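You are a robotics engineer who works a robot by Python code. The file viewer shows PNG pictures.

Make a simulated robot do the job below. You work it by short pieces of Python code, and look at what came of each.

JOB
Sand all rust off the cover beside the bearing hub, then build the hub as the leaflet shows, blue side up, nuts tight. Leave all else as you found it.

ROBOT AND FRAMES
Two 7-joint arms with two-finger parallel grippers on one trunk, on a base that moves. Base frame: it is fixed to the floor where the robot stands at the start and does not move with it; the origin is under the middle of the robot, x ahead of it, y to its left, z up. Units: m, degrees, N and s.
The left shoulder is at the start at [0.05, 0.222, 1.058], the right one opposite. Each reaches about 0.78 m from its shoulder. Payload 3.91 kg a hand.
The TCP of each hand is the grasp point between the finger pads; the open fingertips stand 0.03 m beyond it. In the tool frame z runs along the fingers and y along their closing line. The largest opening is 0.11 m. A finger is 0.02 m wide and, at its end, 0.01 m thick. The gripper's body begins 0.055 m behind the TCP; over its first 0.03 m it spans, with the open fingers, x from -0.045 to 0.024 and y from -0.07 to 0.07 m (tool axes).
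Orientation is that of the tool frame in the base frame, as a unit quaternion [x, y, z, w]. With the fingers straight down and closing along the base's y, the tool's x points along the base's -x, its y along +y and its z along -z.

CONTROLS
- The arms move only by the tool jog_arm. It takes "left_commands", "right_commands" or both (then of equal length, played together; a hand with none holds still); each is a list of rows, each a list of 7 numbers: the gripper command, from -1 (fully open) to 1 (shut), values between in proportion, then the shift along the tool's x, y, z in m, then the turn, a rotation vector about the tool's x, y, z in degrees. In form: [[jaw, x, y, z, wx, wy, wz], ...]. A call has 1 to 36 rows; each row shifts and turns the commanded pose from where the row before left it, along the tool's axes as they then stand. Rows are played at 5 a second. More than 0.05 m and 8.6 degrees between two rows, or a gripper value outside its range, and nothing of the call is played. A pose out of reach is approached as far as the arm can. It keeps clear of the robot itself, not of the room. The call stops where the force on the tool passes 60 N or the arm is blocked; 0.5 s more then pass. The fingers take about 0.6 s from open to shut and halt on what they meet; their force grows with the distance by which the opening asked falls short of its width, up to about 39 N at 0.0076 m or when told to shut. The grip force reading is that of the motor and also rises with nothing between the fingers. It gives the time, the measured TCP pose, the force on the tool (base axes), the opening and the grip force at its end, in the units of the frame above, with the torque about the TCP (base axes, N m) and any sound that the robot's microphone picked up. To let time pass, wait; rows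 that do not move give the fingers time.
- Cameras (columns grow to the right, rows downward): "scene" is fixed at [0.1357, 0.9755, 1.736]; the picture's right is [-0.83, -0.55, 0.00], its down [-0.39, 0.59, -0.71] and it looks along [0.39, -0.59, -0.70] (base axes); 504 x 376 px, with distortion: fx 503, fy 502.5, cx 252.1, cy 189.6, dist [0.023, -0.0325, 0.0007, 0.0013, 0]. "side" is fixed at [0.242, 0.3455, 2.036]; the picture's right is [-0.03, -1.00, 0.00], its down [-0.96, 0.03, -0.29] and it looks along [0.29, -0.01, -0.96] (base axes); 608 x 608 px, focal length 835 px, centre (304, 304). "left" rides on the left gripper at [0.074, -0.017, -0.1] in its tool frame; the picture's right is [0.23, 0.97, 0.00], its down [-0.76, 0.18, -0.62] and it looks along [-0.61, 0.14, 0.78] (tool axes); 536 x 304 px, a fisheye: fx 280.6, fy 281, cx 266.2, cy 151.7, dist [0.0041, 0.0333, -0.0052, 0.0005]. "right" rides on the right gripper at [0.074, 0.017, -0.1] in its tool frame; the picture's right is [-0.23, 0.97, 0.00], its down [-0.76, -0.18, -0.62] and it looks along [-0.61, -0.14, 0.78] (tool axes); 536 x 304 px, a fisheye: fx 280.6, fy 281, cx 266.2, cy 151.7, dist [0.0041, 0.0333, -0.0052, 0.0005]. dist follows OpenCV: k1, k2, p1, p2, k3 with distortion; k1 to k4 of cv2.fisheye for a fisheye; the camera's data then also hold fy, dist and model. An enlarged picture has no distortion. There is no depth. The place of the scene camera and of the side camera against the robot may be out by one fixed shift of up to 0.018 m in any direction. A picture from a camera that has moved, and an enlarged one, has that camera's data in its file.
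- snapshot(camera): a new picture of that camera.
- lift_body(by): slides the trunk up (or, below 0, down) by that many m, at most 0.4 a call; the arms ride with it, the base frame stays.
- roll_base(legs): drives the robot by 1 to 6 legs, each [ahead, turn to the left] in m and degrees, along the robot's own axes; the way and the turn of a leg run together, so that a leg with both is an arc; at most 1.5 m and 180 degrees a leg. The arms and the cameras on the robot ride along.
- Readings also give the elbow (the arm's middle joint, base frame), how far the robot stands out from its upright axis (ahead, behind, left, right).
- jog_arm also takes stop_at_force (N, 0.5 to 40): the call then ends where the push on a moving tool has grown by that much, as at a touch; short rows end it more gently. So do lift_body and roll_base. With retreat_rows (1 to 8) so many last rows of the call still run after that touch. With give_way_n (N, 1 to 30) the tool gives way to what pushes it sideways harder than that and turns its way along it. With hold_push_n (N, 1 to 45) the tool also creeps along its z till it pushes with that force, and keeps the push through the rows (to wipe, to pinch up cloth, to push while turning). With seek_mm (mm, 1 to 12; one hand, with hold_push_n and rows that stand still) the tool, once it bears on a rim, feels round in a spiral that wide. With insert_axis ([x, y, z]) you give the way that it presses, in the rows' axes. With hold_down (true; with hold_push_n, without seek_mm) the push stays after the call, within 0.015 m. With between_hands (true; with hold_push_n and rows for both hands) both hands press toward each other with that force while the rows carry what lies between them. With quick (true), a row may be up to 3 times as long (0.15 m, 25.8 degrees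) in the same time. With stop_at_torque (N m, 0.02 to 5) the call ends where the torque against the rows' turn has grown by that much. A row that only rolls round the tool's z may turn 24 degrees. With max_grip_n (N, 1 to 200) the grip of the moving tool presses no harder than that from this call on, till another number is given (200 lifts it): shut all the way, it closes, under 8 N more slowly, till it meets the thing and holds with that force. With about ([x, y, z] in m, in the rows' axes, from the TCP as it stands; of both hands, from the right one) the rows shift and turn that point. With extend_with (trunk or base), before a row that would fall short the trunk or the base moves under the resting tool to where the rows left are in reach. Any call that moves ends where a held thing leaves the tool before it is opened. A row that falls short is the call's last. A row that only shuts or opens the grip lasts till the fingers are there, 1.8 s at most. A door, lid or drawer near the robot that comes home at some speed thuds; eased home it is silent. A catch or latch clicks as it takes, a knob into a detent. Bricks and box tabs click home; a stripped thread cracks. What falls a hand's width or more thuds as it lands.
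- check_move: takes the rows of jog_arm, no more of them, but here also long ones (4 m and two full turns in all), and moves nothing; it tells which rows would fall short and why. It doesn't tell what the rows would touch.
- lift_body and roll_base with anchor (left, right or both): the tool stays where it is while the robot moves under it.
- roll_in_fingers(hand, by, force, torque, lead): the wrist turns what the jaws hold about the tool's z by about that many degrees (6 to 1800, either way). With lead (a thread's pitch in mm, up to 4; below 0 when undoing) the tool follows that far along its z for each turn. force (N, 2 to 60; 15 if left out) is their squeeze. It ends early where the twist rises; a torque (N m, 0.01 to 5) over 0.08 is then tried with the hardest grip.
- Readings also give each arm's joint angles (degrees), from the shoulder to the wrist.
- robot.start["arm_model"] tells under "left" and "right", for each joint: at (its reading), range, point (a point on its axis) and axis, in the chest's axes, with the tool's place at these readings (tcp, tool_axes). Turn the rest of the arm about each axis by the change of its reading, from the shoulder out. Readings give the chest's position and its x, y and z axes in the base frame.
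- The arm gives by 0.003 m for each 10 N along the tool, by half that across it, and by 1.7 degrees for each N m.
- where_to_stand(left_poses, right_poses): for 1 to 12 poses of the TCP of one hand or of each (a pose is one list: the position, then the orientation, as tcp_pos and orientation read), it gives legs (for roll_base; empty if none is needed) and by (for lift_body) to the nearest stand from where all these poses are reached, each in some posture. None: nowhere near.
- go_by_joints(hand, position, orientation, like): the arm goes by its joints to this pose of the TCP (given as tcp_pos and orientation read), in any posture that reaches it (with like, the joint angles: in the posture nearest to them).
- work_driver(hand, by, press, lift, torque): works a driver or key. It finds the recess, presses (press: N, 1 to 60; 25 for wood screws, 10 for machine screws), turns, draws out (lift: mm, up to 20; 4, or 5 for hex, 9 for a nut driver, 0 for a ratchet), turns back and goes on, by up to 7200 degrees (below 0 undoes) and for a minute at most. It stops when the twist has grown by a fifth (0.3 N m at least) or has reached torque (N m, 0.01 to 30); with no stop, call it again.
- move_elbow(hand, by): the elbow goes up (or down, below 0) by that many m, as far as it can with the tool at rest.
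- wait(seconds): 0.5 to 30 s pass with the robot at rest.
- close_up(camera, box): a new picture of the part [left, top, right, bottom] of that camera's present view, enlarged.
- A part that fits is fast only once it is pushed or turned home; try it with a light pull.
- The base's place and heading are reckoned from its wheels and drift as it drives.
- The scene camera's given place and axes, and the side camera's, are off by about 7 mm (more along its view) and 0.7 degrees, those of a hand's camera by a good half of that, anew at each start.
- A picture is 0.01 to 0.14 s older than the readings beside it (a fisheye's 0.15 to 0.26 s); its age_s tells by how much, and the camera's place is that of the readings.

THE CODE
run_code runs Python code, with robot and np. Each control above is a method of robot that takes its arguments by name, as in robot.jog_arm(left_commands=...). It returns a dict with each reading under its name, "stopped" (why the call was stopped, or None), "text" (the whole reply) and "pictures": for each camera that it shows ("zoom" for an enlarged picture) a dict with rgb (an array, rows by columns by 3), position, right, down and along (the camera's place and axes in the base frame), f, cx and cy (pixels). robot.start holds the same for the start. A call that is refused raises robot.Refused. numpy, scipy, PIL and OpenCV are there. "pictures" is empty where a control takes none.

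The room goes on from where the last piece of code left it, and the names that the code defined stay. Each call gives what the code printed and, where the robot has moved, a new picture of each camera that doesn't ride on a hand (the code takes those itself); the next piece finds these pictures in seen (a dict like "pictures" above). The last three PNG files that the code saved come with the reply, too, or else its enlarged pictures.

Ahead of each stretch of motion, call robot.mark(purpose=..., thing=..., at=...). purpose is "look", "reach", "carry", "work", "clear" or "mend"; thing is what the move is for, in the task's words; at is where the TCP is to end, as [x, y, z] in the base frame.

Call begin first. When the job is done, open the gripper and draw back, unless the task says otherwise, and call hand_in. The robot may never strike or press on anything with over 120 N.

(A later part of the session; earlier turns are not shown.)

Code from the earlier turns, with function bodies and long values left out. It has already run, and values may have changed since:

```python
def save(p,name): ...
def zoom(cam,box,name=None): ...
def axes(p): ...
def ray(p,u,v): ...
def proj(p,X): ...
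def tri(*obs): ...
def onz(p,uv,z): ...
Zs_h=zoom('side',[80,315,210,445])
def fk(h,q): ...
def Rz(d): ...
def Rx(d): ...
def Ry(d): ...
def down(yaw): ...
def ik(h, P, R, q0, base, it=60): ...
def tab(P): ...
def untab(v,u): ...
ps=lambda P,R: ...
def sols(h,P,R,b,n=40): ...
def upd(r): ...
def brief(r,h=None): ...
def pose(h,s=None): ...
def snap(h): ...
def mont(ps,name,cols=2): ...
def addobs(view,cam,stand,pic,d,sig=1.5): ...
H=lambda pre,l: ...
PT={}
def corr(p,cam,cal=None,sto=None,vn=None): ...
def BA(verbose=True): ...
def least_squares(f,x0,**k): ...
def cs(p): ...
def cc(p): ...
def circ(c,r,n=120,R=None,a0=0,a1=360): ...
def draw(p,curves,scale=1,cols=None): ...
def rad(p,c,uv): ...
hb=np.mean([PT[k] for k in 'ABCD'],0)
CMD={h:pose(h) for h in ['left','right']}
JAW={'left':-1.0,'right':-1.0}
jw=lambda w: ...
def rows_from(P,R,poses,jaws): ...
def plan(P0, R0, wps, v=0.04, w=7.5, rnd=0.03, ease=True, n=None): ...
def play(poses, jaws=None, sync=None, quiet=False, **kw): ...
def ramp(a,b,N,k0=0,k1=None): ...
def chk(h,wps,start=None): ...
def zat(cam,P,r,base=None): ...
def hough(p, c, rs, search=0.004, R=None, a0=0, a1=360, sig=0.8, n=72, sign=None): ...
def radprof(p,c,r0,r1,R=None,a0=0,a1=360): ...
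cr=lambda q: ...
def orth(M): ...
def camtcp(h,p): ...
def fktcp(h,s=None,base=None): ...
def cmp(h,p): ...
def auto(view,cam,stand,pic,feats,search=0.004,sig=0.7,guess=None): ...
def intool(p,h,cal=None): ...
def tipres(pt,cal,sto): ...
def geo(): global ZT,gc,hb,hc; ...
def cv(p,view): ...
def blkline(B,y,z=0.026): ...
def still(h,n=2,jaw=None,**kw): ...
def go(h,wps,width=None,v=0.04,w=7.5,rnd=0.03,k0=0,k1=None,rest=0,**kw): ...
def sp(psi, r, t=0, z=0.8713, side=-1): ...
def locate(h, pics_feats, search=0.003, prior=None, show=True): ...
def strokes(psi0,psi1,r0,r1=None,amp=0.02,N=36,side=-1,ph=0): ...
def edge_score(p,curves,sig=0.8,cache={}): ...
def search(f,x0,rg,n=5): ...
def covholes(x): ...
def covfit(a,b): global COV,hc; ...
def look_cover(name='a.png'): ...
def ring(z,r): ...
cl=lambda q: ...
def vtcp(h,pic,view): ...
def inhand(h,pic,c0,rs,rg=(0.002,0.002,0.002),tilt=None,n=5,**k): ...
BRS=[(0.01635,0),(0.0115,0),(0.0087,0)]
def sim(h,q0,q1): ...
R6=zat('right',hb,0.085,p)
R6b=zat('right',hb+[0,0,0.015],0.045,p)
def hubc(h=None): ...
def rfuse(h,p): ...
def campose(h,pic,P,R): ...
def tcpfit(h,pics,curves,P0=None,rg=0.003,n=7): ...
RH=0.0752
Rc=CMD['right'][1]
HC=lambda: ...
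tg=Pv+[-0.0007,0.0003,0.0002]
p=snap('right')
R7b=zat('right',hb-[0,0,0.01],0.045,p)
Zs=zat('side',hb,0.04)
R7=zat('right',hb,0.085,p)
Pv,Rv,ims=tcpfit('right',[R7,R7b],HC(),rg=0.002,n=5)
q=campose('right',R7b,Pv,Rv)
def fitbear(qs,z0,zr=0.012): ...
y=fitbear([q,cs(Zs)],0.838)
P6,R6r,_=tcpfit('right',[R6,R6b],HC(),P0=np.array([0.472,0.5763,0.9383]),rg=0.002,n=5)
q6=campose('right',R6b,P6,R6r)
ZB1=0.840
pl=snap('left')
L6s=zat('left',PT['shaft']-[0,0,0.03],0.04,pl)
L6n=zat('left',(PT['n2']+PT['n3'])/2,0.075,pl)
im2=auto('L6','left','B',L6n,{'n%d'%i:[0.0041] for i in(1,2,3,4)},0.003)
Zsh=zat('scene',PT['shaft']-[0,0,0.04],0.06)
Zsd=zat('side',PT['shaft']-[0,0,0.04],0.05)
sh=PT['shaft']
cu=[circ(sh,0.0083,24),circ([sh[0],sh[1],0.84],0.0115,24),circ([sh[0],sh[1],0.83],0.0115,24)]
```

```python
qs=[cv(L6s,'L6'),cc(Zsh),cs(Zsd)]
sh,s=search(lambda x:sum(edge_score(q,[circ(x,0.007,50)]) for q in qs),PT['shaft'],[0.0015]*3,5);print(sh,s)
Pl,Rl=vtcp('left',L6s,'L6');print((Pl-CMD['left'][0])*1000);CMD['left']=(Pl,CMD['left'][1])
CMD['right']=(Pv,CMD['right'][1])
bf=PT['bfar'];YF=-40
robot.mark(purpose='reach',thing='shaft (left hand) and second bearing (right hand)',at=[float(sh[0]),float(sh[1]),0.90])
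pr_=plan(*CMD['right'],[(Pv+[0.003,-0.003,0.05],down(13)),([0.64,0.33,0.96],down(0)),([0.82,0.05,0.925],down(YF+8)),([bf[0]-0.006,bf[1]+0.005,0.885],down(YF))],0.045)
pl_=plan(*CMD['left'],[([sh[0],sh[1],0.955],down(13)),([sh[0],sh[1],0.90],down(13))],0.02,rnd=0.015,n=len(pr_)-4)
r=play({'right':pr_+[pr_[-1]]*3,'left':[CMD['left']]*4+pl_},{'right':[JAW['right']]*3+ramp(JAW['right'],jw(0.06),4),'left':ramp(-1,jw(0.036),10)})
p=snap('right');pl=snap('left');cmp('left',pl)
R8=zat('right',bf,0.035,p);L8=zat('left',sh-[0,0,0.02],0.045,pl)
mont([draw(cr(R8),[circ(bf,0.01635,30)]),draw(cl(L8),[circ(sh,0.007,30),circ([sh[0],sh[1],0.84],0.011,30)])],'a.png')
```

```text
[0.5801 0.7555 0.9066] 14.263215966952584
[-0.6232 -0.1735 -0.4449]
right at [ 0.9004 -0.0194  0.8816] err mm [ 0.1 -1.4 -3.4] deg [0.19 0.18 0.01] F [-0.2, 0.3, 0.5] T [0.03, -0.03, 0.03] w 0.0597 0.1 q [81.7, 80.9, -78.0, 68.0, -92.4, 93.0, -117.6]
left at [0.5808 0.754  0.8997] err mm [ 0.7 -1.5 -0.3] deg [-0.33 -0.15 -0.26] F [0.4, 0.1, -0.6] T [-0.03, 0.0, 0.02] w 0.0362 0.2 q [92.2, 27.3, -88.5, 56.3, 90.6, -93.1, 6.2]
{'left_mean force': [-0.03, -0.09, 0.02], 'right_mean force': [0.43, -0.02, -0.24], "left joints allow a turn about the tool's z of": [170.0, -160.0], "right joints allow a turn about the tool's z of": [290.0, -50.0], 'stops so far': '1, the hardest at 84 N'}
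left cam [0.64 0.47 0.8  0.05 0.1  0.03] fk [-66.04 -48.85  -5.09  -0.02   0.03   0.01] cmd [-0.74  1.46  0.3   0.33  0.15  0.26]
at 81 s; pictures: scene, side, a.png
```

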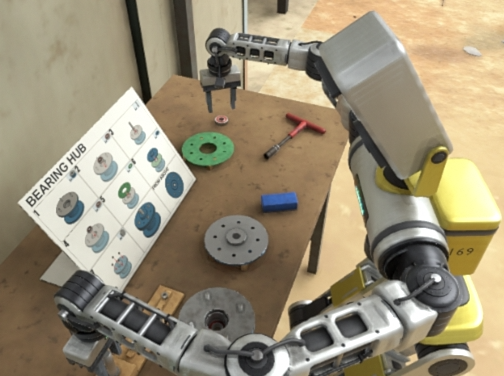

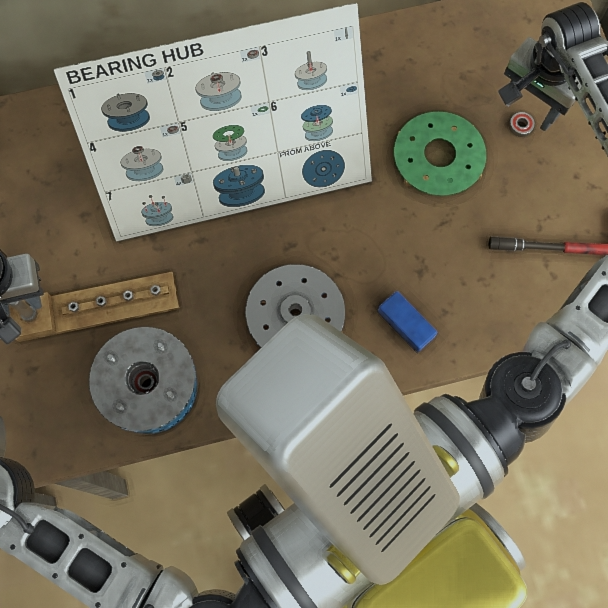

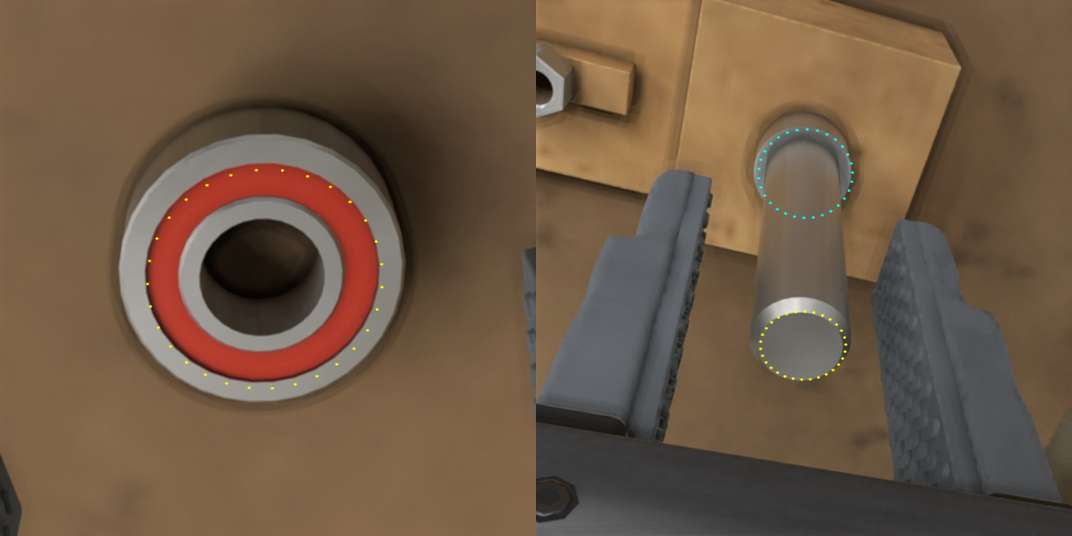

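```python
Pr,Rr=camtcp('right',p);xr,s,im1=inhand('right',R8,Rr.T@(bf-Pr),BRS,rg=(0.003,0.003,0.004),n=7);Rr=rfuse('right',p)
print('bearing in tool',xr*1000,s,'=> TCP',bf-Rr@xr)
Pl,Rl=camtcp('left',pl);xl,s,im2=inhand('left',L8,Rl.T@(sh-Pl),[(0.007,0),(0.011,0.066)],rg=(0.002,0.002,0.002),n=5);print('shaft in tool',xl*1000,s)
CMD['right']=(bf-Rr@xr,CMD['right'][1]);tgr=np.r_[bf[:2],0.8365]
tgl=CMD['left'][0]+CMD['left'][1]@np.array([xl[0],xl[1],0])
robot.mark(purpose='reach',thing='shaft (left hand) and second bearing (right hand)',at=[float(v) for v in tgr])
pr_=plan(*CMD['right'],[(tgr+[0,0,0.02],down(YF)),(tgr,down(YF))],0.018,rnd=0.01)
r=play({'right':pr_+[pr_[-1]]*2,'left':[(tgl,CMD['left'][1])]},{'right':jw(0.056)})
if not r['stopped']: r=play({'right':[CMD['right']]*2,'left':[CMD['left']]*2},{'right':1.0,'left':1.0})
p=snap('right');pl=snap('left')
R8=zat('right',bf,0.035,p);L8=zat('left',sh-[0,0,0.02],0.045,pl)
BH,s,im1=inhand('right',R8,[0,0,0.0245],BRS);print(BH*1000)
xl,s,im2=inhand('left',L8,[0,0,xl[2]],[(0.007,0),(0.011,0.066)],rg=(0.002,0.002,0.002),n=5);print('shaft in tool',xl*1000,s)
mont([im1,im2],'a.png')
```

```text
bearing in tool [-6.1965  0.7018 71.6322] 6.04993502082447 => TCP [ 0.9013 -0.0198  0.8836]
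shaft in tool [ 0.6279  0.8914 -5.7817] 3.5726173008119324
right at [ 0.903  -0.0231  0.836 ] err mm [-3.3 -0.1 -0.5] deg [0.19 0.18 0.01] F [-1.1, 0.7, 0.1] T [0.0, -0.03, -0.01] w 0.0565 0.1 q [75.8, 79.8, -80.1, 65.4, -90.4, 85.3, -119.0]
left at [0.5807 0.7552 0.8999] err mm [ 1.5 -1.  -0.1] deg [-0.33 -0.15 -0.26] F [0.1, -0.7, -0.8] T [0.0, 0.0, -0.01] w 0.0362 0.0 q [92.2, 27.4, -88.5, 56.3, 90.5, -93.1, 6.1]
{'left_mean force': [0.5, -0.1, -0.27], 'right_mean force': [0.29, -0.15, -0.34], "left joints allow a turn about the tool's z of": [170.0, -160.0], "right joints allow a turn about the tool's z of": [290.0, -50.0], 'stops so far': '1, the hardest at 84 N'}
right at [ 0.903  -0.0232  0.836 ] err mm [-3.3 -0.2 -0.5] deg [0.19 0.18 0.01] F [-0.5, -0.5, -1.0] T [0.02, -0.01, 0.05] w 0.0388 39.7 q [75.8, 79.8, -80.1, 65.4, -90.3, 85.2, -119.1]
left at [0.5807 0.7551 0.8999] err mm [ 1.5 -1.1 -0.1] deg [-0.33 -0.15 -0.26] F [0.5, -0.7, -0.2] T [0.02, 0.01, -0.03] w 0.0166 38.9 q [92.2, 27.4, -88.5, 56.3, 90.5, -93.1, 6.1]
{'left_mean force': [0.13, -0.12, 0.27], 'right_mean force': [0.23, -0.06, 0.23], "left joints allow a turn about the tool's z of": [170.0, -160.0], "right joints allow a turn about the tool's z of": [290.0, -50.0], 'stops so far': '1, the hardest at 84 N'}
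[ 0.023  -0.0216 24.8442]
shaft in tool [ 0.2898  0.1012 -5.7914] 3.444734745248188
at 84 s; pictures: scene, side, a.png
```

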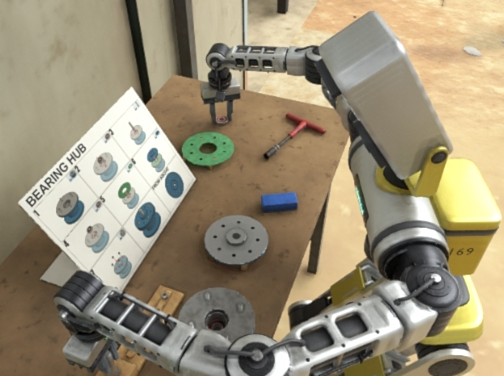

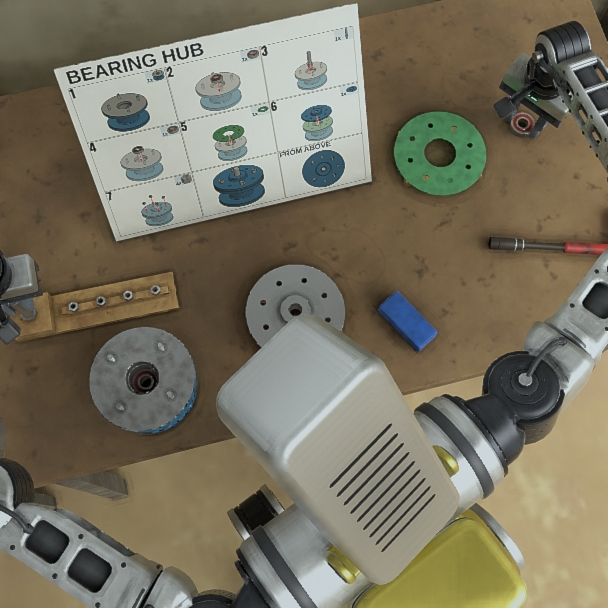

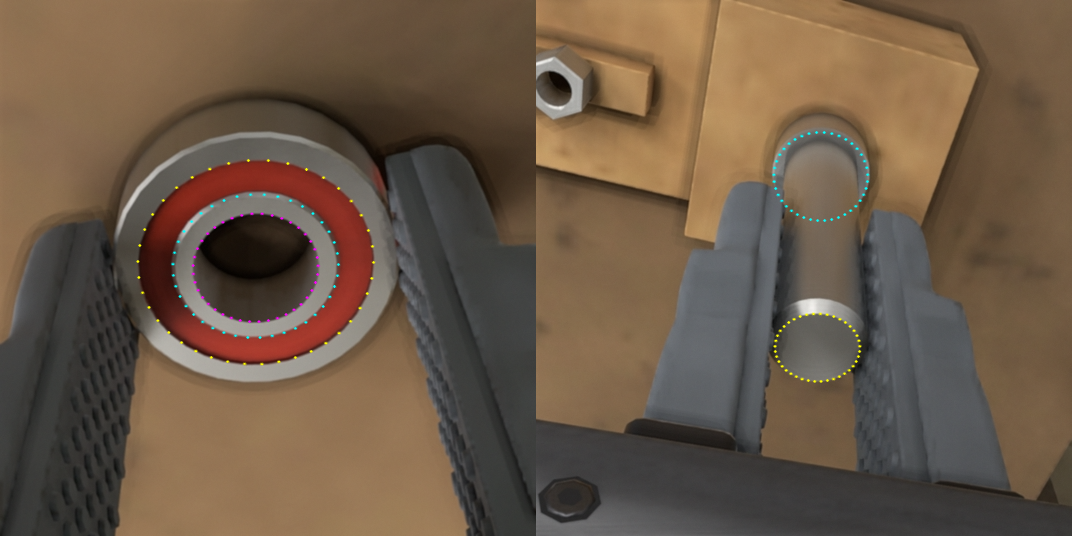

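```python
SH=xl.copy()
Pl0=CMD['left'][0];Rl0=CMD['left'][1];Pr0=CMD['right'][0]
robot.mark(purpose='carry',thing='shaft',at=[float(hb[0]),float(hb[1]),0.91])
pl_=plan(Pl0,Rl0,[(Pl0+[0,0,0.035],Rl0)],0.014,ease=False)
pl_+=plan(*pl_[-1],[(Pl0+[-0.004,-0.004,0.085],Rl0),([0.53,0.67,1.005],Rl0),([hb[0],hb[1],1.005],Rl0),([hb[0],hb[1],0.982],Rl0)],0.035,rnd=0.015)
pr_=plan(*CMD['right'],[(Pr0+[-0.003,0.003,0.05],down(YF+4)),([0.78,0.10,0.94],down(-20)),([0.61,0.33,0.975],down(13))],0.04)
r=play({'left':pl_+[pl_[-1]]*3,'right':pr_})
pl=snap('left');cmp('left',pl)
L9=zat('left',hb,0.085,pl);L9b=zat('left',hb+[0,0,0.01],0.04,pl);Zc=zat('scene',hb+[0,0,0.02],0.07);Zs=zat('side',hb+[0,0,0.02],0.06)
HC4=lambda:[circ(hb,RH,120),circ(hb,0.025,80)]+[circ(PT[k],0.0036,16) for k in 'ABCD']
Pv,Rv,ims=tcpfit('left',[L9,L9b],HC4())
mont(ims+[Zc,Zs],'a.png')
```

```text
left at [0.473  0.5745 0.9812] err mm [ 0.2  0.7 -0.8] deg [-0.33 -0.15 -0.26] F [1.0, 0.5, -1.7] T [0.02, -0.03, 0.02] w 0.0166 38.8 q [101.8, 39.8, -82.4, 109.9, 104.1, -100.8, 49.3]
right at [0.6078 0.3315 0.9755] err mm [-2.2  1.5  0.5] deg [ 0.    0.   -0.14] F [-0.3, -0.6, -0.3] T [0.0, 0.03, -0.03] w 0.0388 39.0 q [97.0, 42.7, -76.5, 118.1, -76.5, 103.5, -79.8]
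{"left joints allow a turn about the tool's z of": [220.0, -120.0], "right joints allow a turn about the tool's z of": [260.0, -90.0], 'stops so far': '1, the hardest at 84 N'}
left cam [-1.14  0.63 -0.09 -0.05  0.05 -0.02] fk [-67.32 -49.62  -2.24   0.06   0.12   0.08] cmd [-0.22 -0.71  0.8   0.33  0.15  0.26]
tcp - cmd mm [-0.83  0.28 -0.12] score 4.28 rot - cmd [-0.32 -0.1  -0.24]
at 87 s; pictures: scene, side, a.png
```

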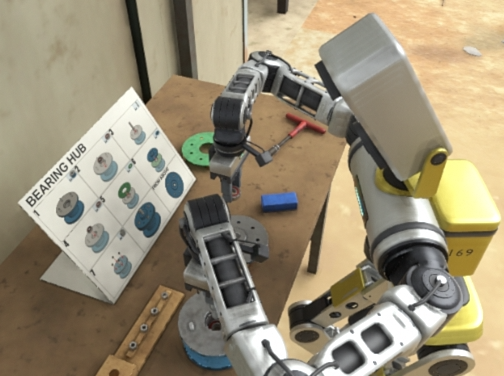

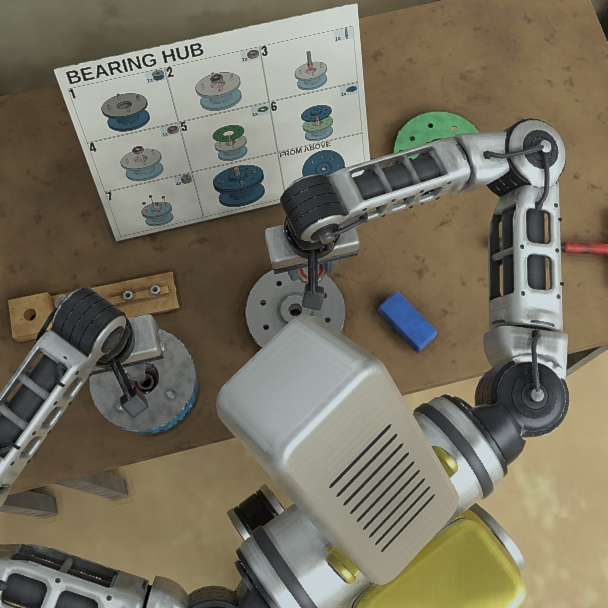

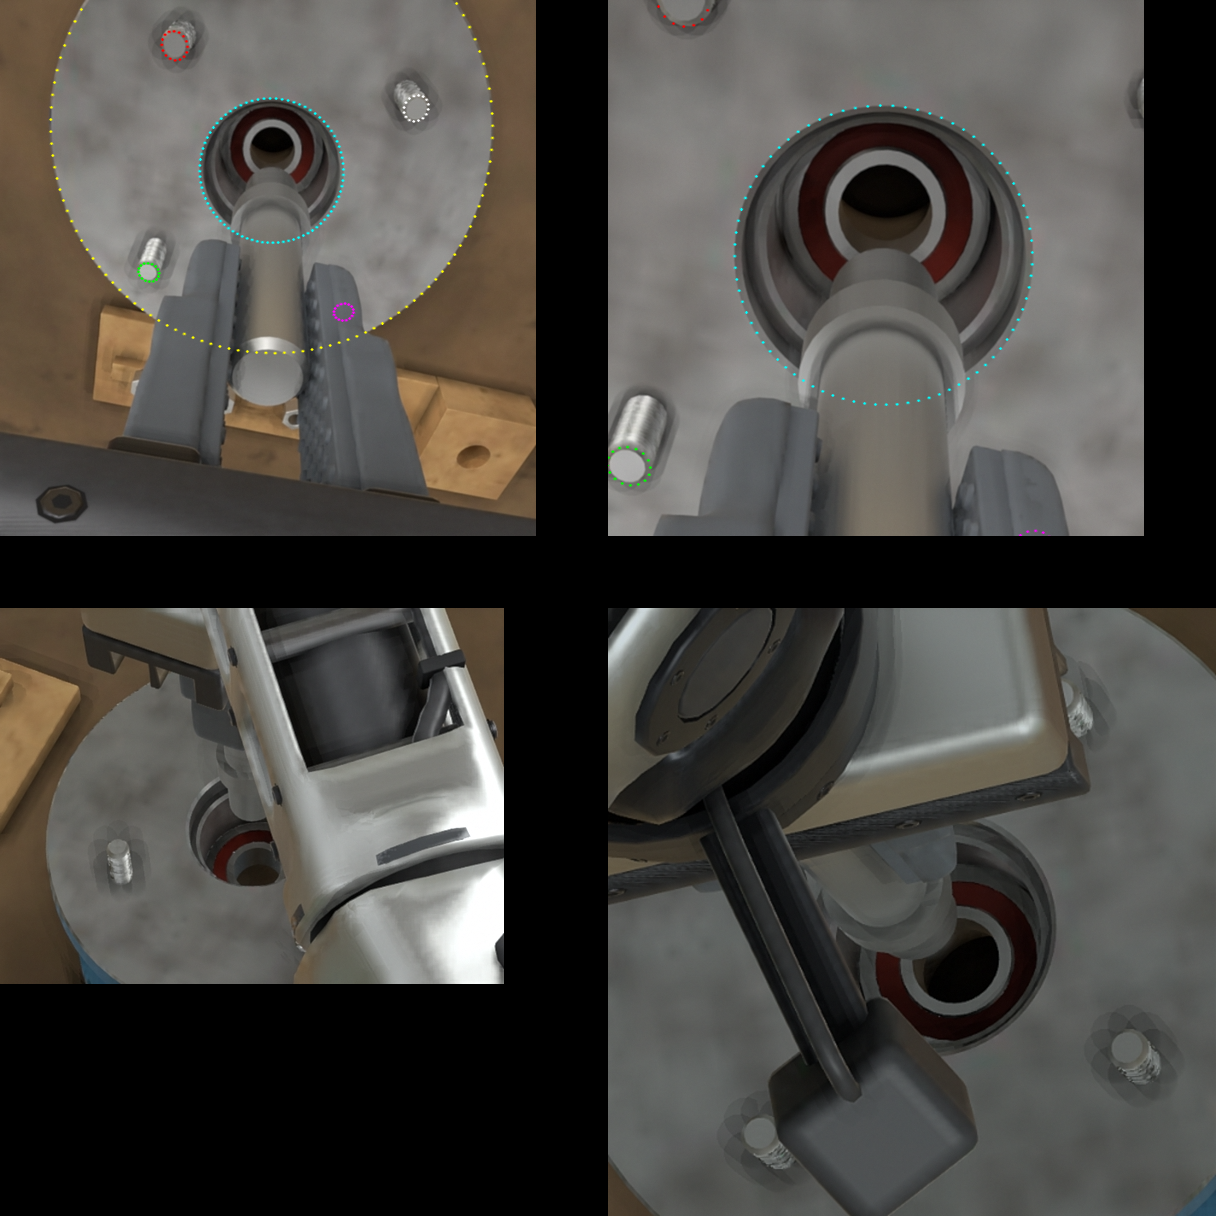

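```python
q=campose('left',L9b,Pv,Rv)
def shaftfit(q,Pv,Rv,x0,free_z=True):
    def cu(x): 
        c=lambda z:Pv+Rv@np.array([SH[0]+(x[0]-SH[0])*(z-SH[2])/(x[2]-SH[2]),SH[1]+(x[1]-SH[1])*(z-SH[2])/(x[2]-SH[2]),z])
        return [circ(c(x[2]),0.0085,30,Rv,-60,60),circ(c(0.0702),0.011,30,Rv,-70,70),circ(c(0.0602),0.011,40,Rv,-100,100)]
    x,s=search(lambda x:edge_score(q,cu(x)),x0,[0.001,0.001,0.006],7);return x,s,draw(q,cu(x))
x,s,im=shaftfit(q,Pv,Rv,[0.0003,0.0001,0.088]);print(x*1000,s)
TIP=x.copy();print('tip - hub',(Pv+Rv@TIP-hb)*1000)
yb=fitbear([q,cs(Zs),cc(Zc)],0.84,0.003)
Rl=CMD['left'][1];CMD['left']=(Pv,Rl)
tg=np.r_[(yb[:3]-Rv@TIP)[:2],ZB1+0.005+TIP[2]+0.001]
robot.mark(purpose='carry',thing='shaft',at=[float(tg[0]),float(tg[1]),0.91])
r=go('left',[(tg,Rl)],v=0.015,rest=3)
pl=snap('left');L9=zat('left',hb,0.085,pl);L9b=zat('left',hb-[0,0,0.015],0.03,pl)
Pv,Rv,ims=tcpfit('left',[L9],HC4())
print('tip - bearing',(Pv+Rv@TIP-yb[:3])*1000)
mont([im,ims[0],L9b,zat('side',hb-[0,0,0.02],0.04)],'a.png')
```

```text
[ 1.606  -0.2192 88.5536] 3.1219602472162626
tip - hub [-2.1975 -0.7864 23.6217]
z [0.842] 10.905661466848937 free [  0.187    0.0376 -28.2365] [-0.8329  3.1766] 11.59843008330235
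left at [0.476  0.5768 0.9369] err mm [1.7 1.9 2.3] deg [-0.33 -0.15 -0.26] F [1.0, -0.1, 0.2] T [0.01, -0.04, 0.0] w 0.0166 38.8 q [96.7, 40.4, -85.0, 111.7, 98.4, -96.5, 49.1]
{'left_mean force': [-0.24, 0.3, 0.24], 'right_mean force': [0.12, 0.11, -1.1], "left joints allow a turn about the tool's z of": [220.0, -120.0], 'stops so far': '1, the hardest at 84 N'}
tcp - cmd mm [1.84 1.05 1.91] score 3.14 rot - cmd [-0.32 -0.14 -0.29]
tip - bearing [1.9153 1.0611 6.4424]
at 89 s; pictures: scene, side, a.png
```

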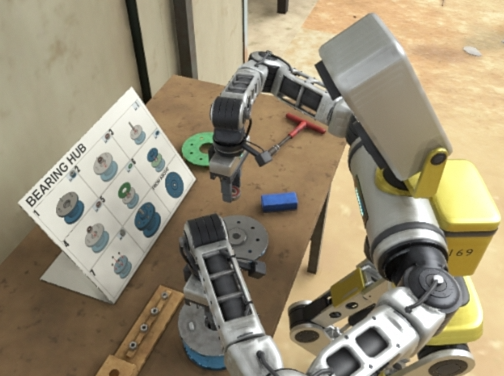

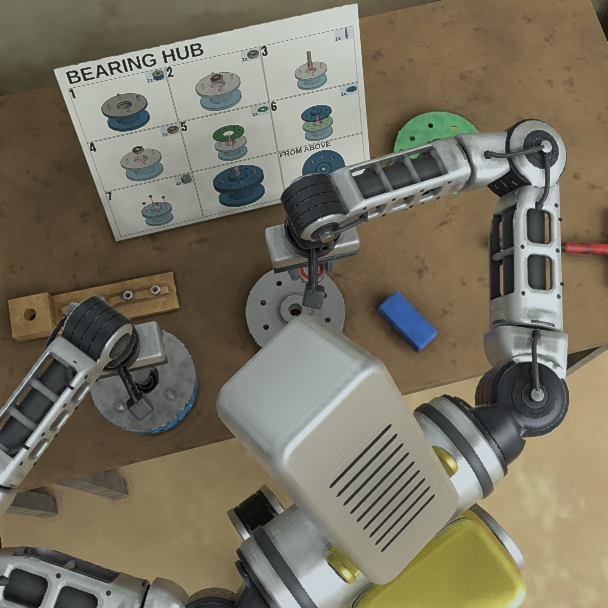

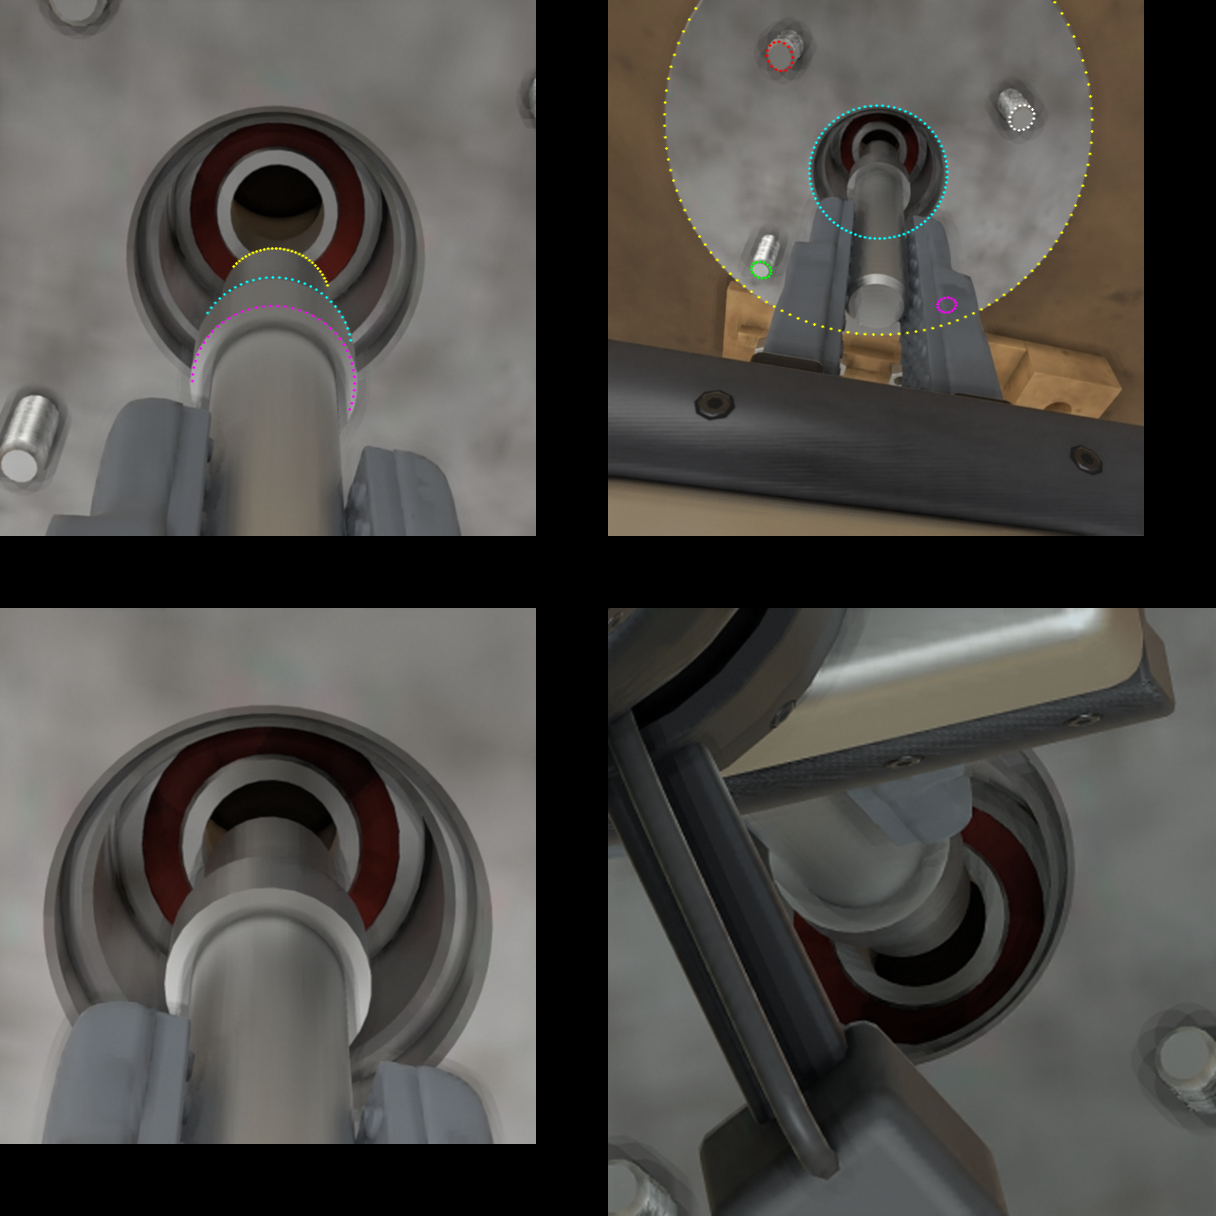

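```python
CMD['left']=(Pv,Rl)
tg=Pv+[-0.0024,-0.0011,0]
ps_=[(tg+[0,0,-0.001],Rl)]*2+plan(tg+[0,0,-0.001],Rl,[(np.r_[tg[:2],0.906],Rl)],0.004,ease=False)
r=play({'left':ps_},stop_at_force=6)
pl=snap('left');L9=zat('left',hb,0.085,pl);L9b=zat('left',hb-[0,0,0.015],0.035,pl)
Pv,Rv,ims=tcpfit('left',[L9],HC4())
print(Pv,'collar bottom z',(Pv+Rv@np.array([0,0,0.0702]))[2])
mont([ims[0],L9b,zat('side',hb-[0,0,0.02],0.04)],'a.png',3)
```

```text
left at [0.4736 0.5744 0.9133] err mm [-0.2 -0.4  7.3] deg [-0.33 -0.15 -0.26] F [0.4, 0.3, 0.0] T [0.03, -0.05, -0.02] w 0.0166 38.8 q [93.9, 41.1, -86.3, 113.5, 95.4, -94.3, 49.9]
{"left joints allow a turn about the tool's z of": [220.0, -120.0], 'stops so far': '1, the hardest at 84 N', 'stopped in row 10 (left hand)': "the force on the tool changed by as much as was asked; the commanded pose now lies on the row's line, as far along as the tool got"}
STOPPED stopped in row 10 (left hand): the force on the tool changed by as much as was asked; the commanded pose now lies on the row's line, as far along as the tool got
tcp - cmd mm [-0.26 -0.41 -1.08] score 3.23 rot - cmd [0.05 0.06 0.03]
[0.4733 0.574  0.9122] collar bottom z 0.8420257182776124
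at 92 s; pictures: scene, side, a.png
```

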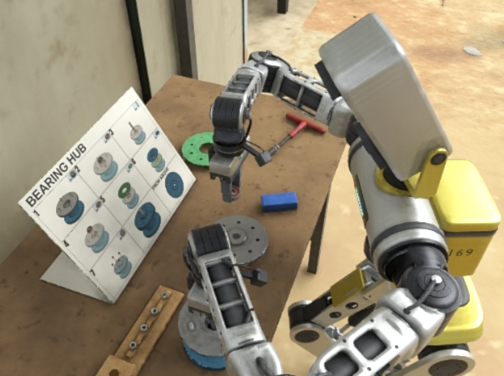

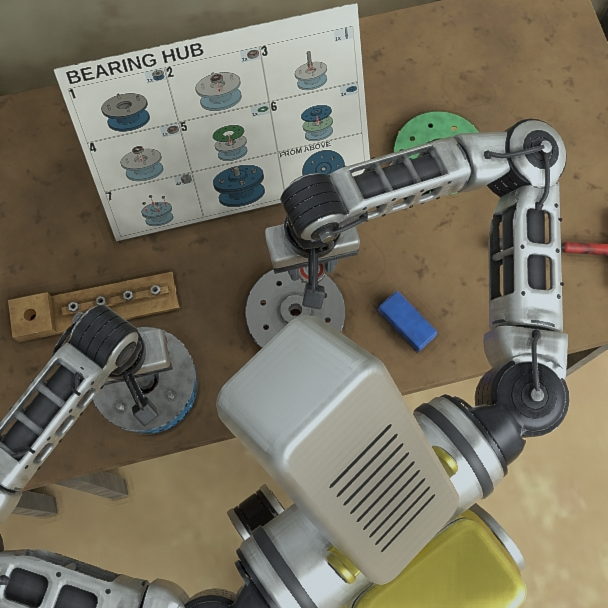

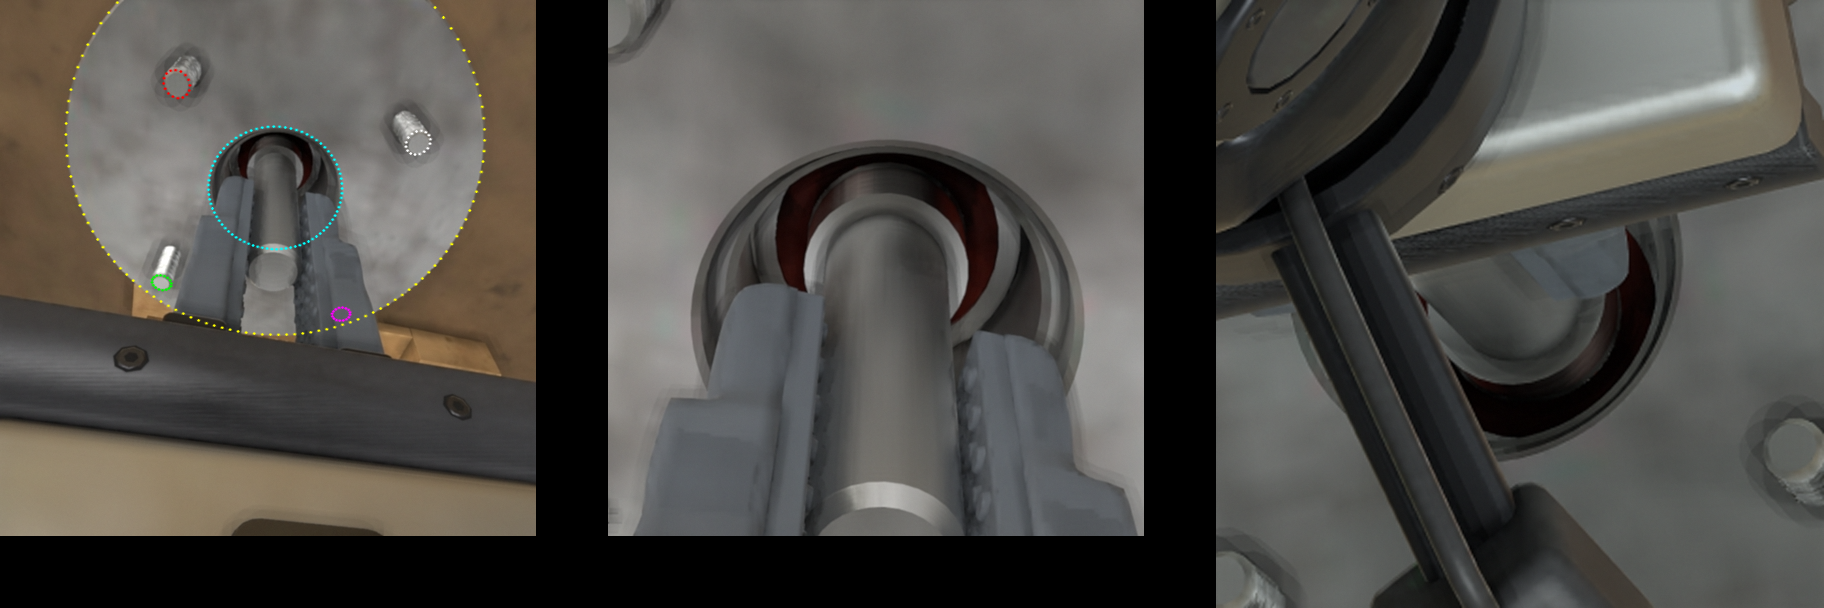

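```python
CMD['left']=(Pv,Rl)
robot.mark(purpose='work',thing='press the shaft home',at=[float(v) for v in Pv])
r=still('left',5,hold_push_n=15)
pl=snap('left');L9=zat('left',hb,0.085,pl);Pv2,Rv,ims=tcpfit('left',[L9],HC4(),rg=0.002,n=5);print(Pv2)
```

```text
left at [0.4736 0.5743 0.9133] err mm [0.3 0.3 1.1] deg [-0.2  -0.25 -0.26] F [-1.3, 0.8, 13.5] T [0.05, 0.2, 0.01] w 0.0166 39.0 q [93.8, 41.0, -86.3, 113.3, 95.2, -94.4, 49.8]
{'left_mean force': [-1.08, 0.25, 10.69], 'right_mean force': [0.11, -0.13, -0.61], "left joints allow a turn about the tool's z of": [220.0, -120.0], 'stops so far': '1, the hardest at 84 N'}
tcp - cmd mm [-0.07 -0.17 -0.  ] score 3.11 rot - cmd [-0.14 -0.13 -0.22]
[0.4733 0.5738 0.9122]
at 93 s; pictures: scene, side, 239_zoom.png
```

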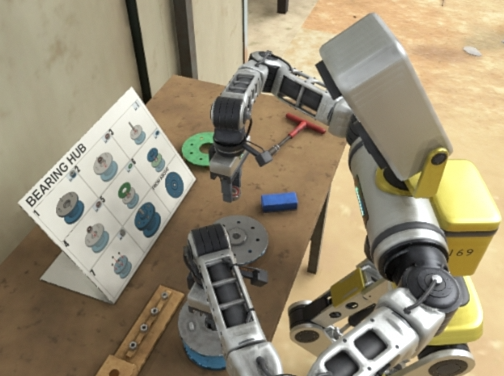

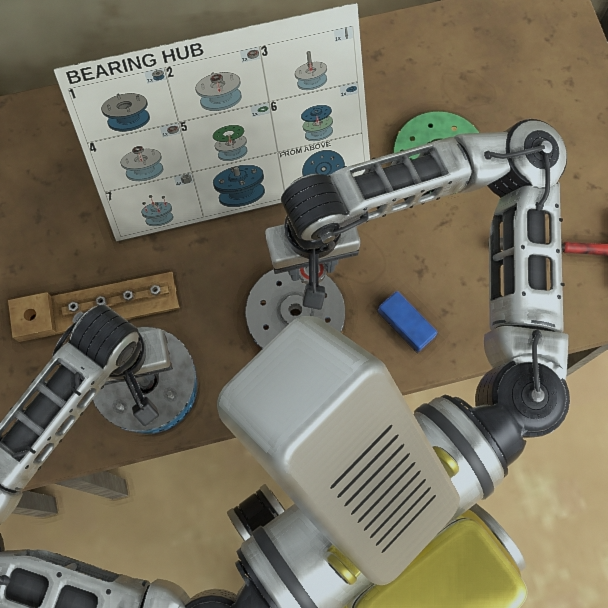

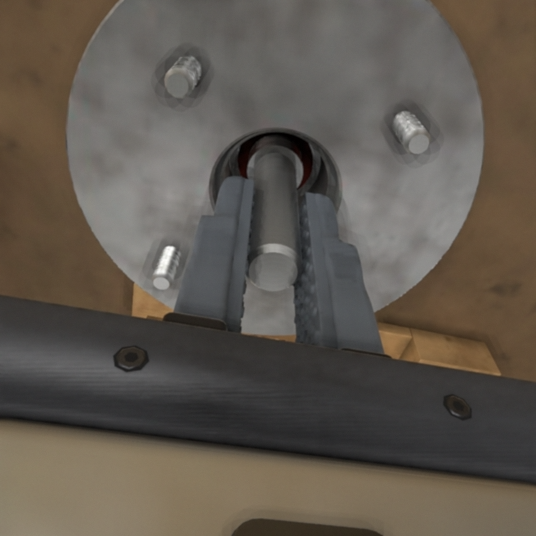

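```python
CMD['left']=(Pv2-[0,0,0.004],Rl)
robot.mark(purpose='clear',thing='shaft',at=[0.40,0.84,0.99])
pl_=[(Pv2,Rl)]*3+plan(Pv2,Rl,[(Pv2+[0,0,0.06],Rl),([0.40,0.84,0.99],down(25))],0.04,rnd=0.015)
r=play({'left':pl_},{'left':[1]+[jw(0.045)]*6+ramp(jw(0.045),jw(0.085),5)})
robot.mark(purpose='carry',thing='second bearing',at=[float(hb[0]),float(hb[1]),0.902])
r=go('right',[([0.49,0.545,0.98],down(13)),([hb[0],hb[1],0.966],down(13))],v=0.04,rnd=0.02,rest=3)
p=snap('right');R7=zat('right',hb,0.085,p);R7b=zat('right',hb+[0,0,0.055],0.035,p);Zc=zat('scene',hb+[0,0,0.04],0.05);Zs=zat('side',hb+[0,0,0.04],0.05)
Pv,Rv,ims=tcpfit('right',[R7],HC())
BH,s,im=inhand('right',R7b,BH,BRS,rg=(0.001,)*3);print(BH*1000)
q=campose('right',R7b,Pv,Rv);top=np.array([hb[0],hb[1],0.918])
mont([ims[0],draw(q,[circ(top,0.007,30)]),draw(cc(Zc),[circ(top,0.007,30),circ(Pv+Rv@BH,0.01635,40)]),draw(cs(Zs),[circ(top,0.007,30),circ(Pv+Rv@BH,0.01635,40)])],'a.png')
print('bearing - hub',(Pv+Rv@BH-hb)*1000)
```

```text
left at [0.4001 0.8409 0.9893] err mm [ 0.1  0.9 -0.7] deg [-0.31 -0.19 -0.29] F [-0.3, 0.7, 0.5] T [-0.05, -0.05, 0.01] w 0.0855 0.1 q [101.5, 58.4, -84.0, 76.8, 92.7, -106.7, 8.2]
{"left joints allow a turn about the tool's z of": [180.0, -160.0], 'stops so far': '1, the hardest at 84 N'}
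right at [0.4725 0.5744 0.9667] err mm [-0.3  0.6  0.7] deg [-0.03  0.23 -0.03] F [-0.2, 0.9, -0.3] T [0.0, 0.02, 0.0] w 0.0388 39.2 q [101.5, -11.0, -84.8, 70.0, -80.2, 96.5, -75.2]
{'left_mean force': [-0.09, 0.07, 0.09], 'right_mean force': [-0.26, 0.21, -0.53], "right joints allow a turn about the tool's z of": [260.0, -90.0], 'stops so far': '1, the hardest at 84 N'}
tcp - cmd mm [-0.48  0.92  0.97] score 3.29 rot - cmd [-0.03  0.2  -0.05]
[ 0.0371 -0.0245 24.8632]
bearing - hub [-0.6005  0.8715 72.4012]
at 99 s; pictures: scene, side, a.png
```

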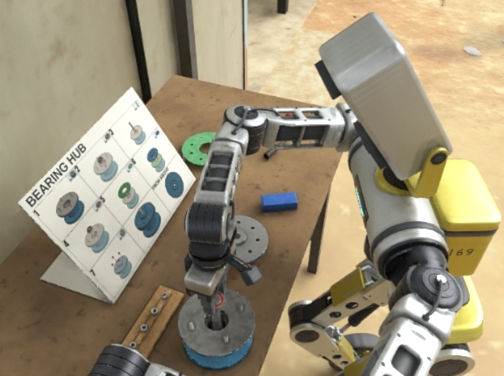

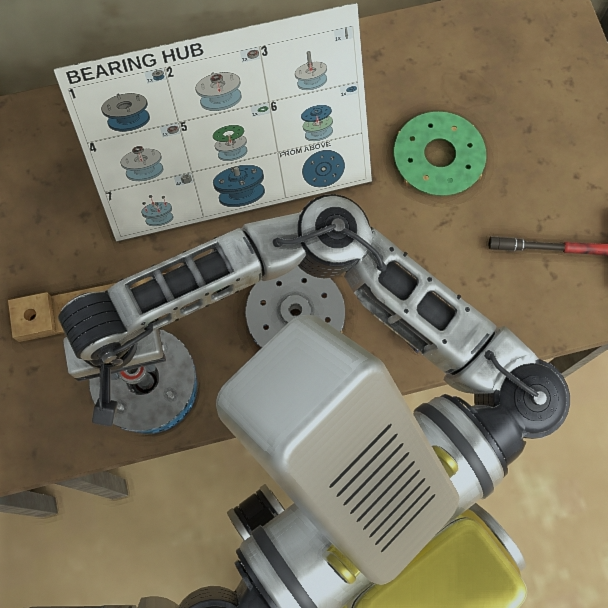

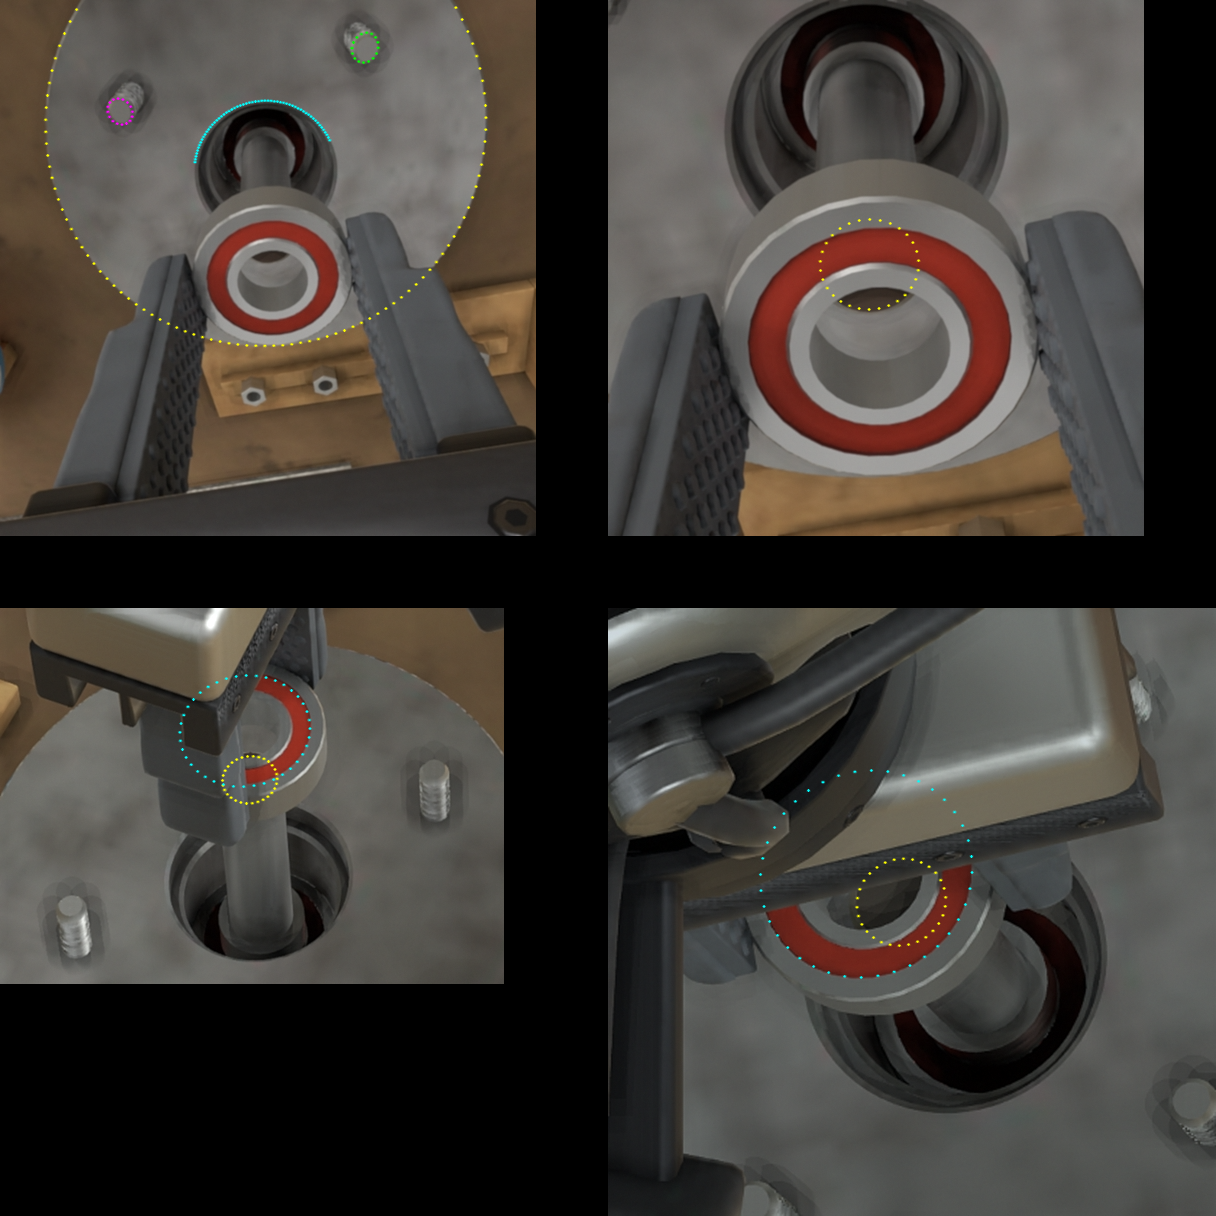

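```python
Rc=CMD['right'][1];CMD['right']=(Pv,Rc)
tg=np.r_[(hb-Rv@BH)[:2]+[0,0.0002],0.9015]
ps_=[(np.r_[tg[:2],Pv[2]-0.002],Rc)]+plan(np.r_[tg[:2],Pv[2]-0.002],Rc,[(tg,Rc)],0.005,ease=False)
r=play({'right':ps_+[ps_[-1]]*2},stop_at_force=6)
p=snap('right');R7=zat('right',hb,0.085,p);R7b=zat('right',hb+[0,0,0.02],0.045,p);Zc=zat('scene',hb+[0,0,0.02],0.05)
Pv,Rv,ims=tcpfit('right',[R7],HC())
print('bearing - hub',(Pv+Rv@BH-hb)*1000)
mont([ims[0],R7b,Zc],'a.png',3)
```

```text
right at [0.4726 0.5742 0.9019] err mm [-0.3  0.2  0.4] deg [-0.01  0.11 -0.03] F [1.7, 0.7, 1.3] T [-0.02, -0.06, -0.01] w 0.0388 39.1 q [95.2, -10.4, -90.1, 73.2, -84.7, 90.5, -73.7]
{'left_mean force': [0.05, 0.09, -0.2], 'right_mean force': [1.03, 0.11, 2.28], "right joints allow a turn about the tool's z of": [250.0, -90.0], 'stops so far': '1, the hardest at 84 N'}
tcp - cmd mm [-2.14 -0.08  0.73] score 3.42 rot - cmd [-0.01  0.11 -0.04]
bearing - hub [-2.105   0.1323  7.6644]
at 102 s; pictures: scene, side, a.png
```

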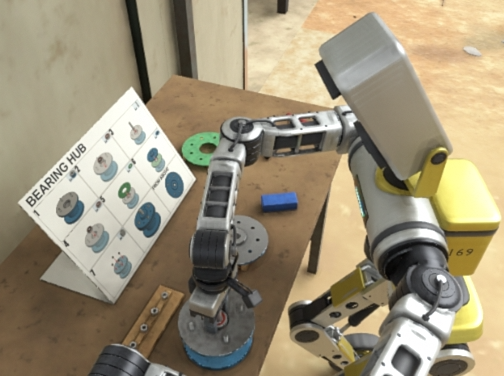

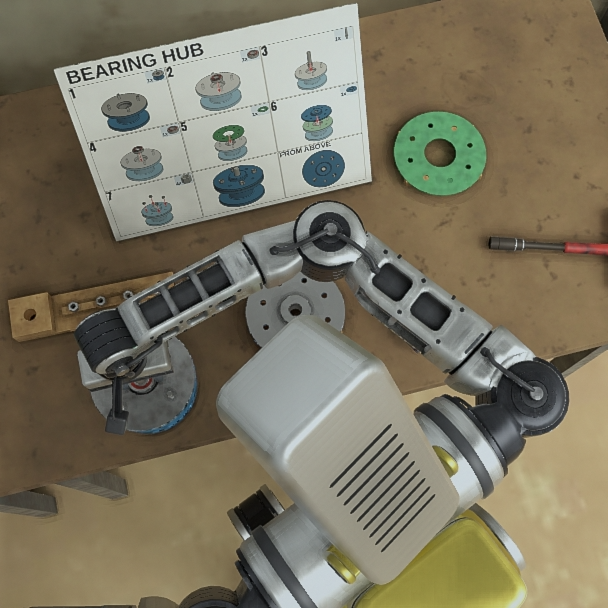

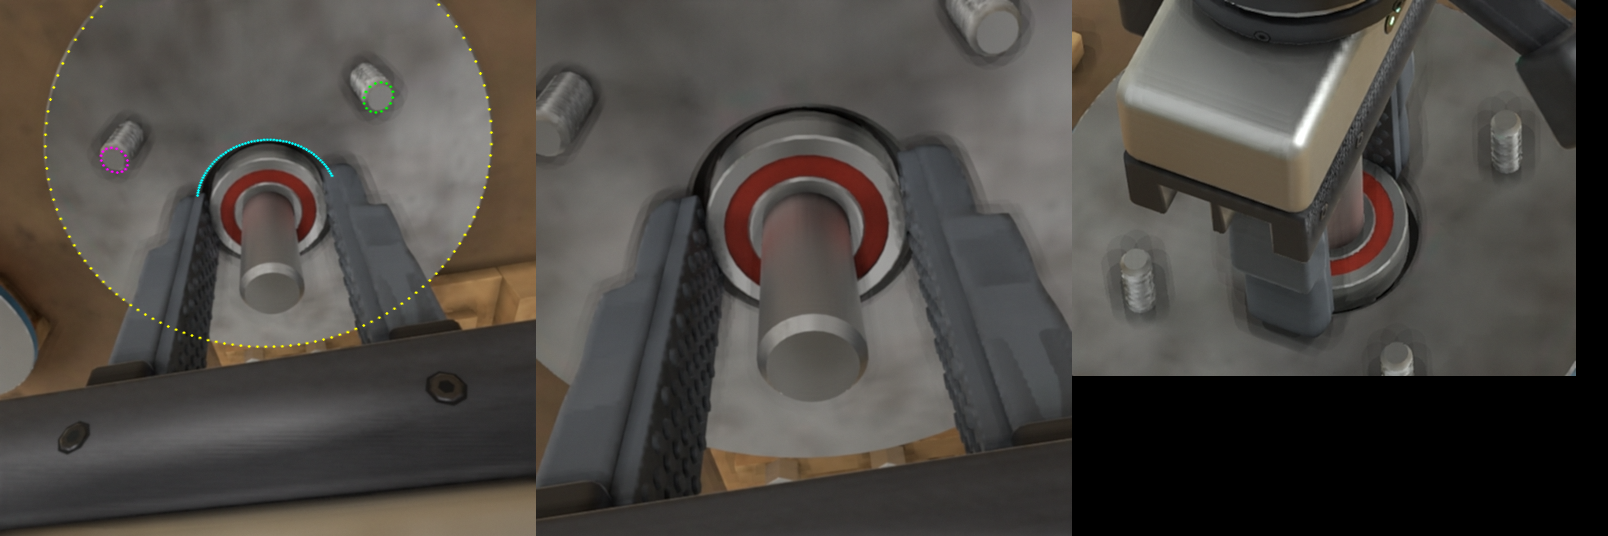

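```python
CMD['right']=(Pv,Rc)
tg=Pv+[0.0019,-0.0001,0.0012]
r=play({'right':[(tg,Rc)]*3})
p=snap('right');R7=zat('right',hb,0.085,p);Pv,Rv,ims=tcpfit('right',[R7],HC(),rg=0.002,n=5);e=Pv+Rv@BH-hb;print('bearing - hub',e*1000)
if np.linalg.norm(e[:2])<0.0009:
    r=still('right',3,jw(0.049))
p=snap('right');R7=zat('right',hb,0.085,p);R7b=zat('right',hb+[0,0,0.01],0.045,p);Zc=zat('scene',hb+[0,0,0.01],0.05);Zs=zat('side',hb,0.04)
Pv,Rv,ims=tcpfit('right',[R7],HC(),rg=0.002,n=5)
y=fitbear([campose('right',R7b,Pv,Rv),cc(Zc),cs(Zs)],0.868,0.01)
mont([R7b,Zc,Zs],'a.png',3)
```

```text
right at [0.4725 0.5742 0.9026] err mm [-0.1  0.3 -0.8] deg [-0.04  0.34 -0.03] F [0.0, 0.1, -0.9] T [0.02, -0.02, 0.04] w 0.0388 38.6 q [95.2, -10.2, -90.0, 73.2, -84.6, 90.5, -74.0]
{'left_mean force': [-0.36, 0.39, -0.03], 'right_mean force': [-0.01, -0.4, -0.49], "right joints allow a turn about the tool's z of": [250.0, -90.0], 'stops so far': '1, the hardest at 84 N'}
tcp - cmd mm [-0.29  0.11 -1.28] score 3.38 rot - cmd [-0.07  0.29  0.01]
bearing - hub [-0.5689  0.1178  7.5872]
right at [0.4727 0.5742 0.9027] err mm [ 0.1  0.3 -0.7] deg [-0.04  0.34 -0.03] F [-0.2, -0.8, -0.2] T [-0.01, -0.04, -0.02] w 0.0484 0.0 q [95.3, -10.2, -90.0, 73.2, -84.6, 90.5, -74.0]
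{'left_mean force': [0.03, -0.08, 0.19], 'right_mean force': [-0.07, 0.07, -0.27], "right joints allow a turn about the tool's z of": [250.0, -90.0], 'stops so far': '1, the hardest at 84 N'}
tcp - cmd mm [-0.53 -0.23 -0.39] score 3.24 rot - cmd [-0.05  0.26  0.01]
z [0.8619] 7.673094186775007 free [-0.0762 -0.2125 -7.7661] [-0.746  1.772] 8.127378031948307
at 104 s; pictures: scene, side, a.png
```

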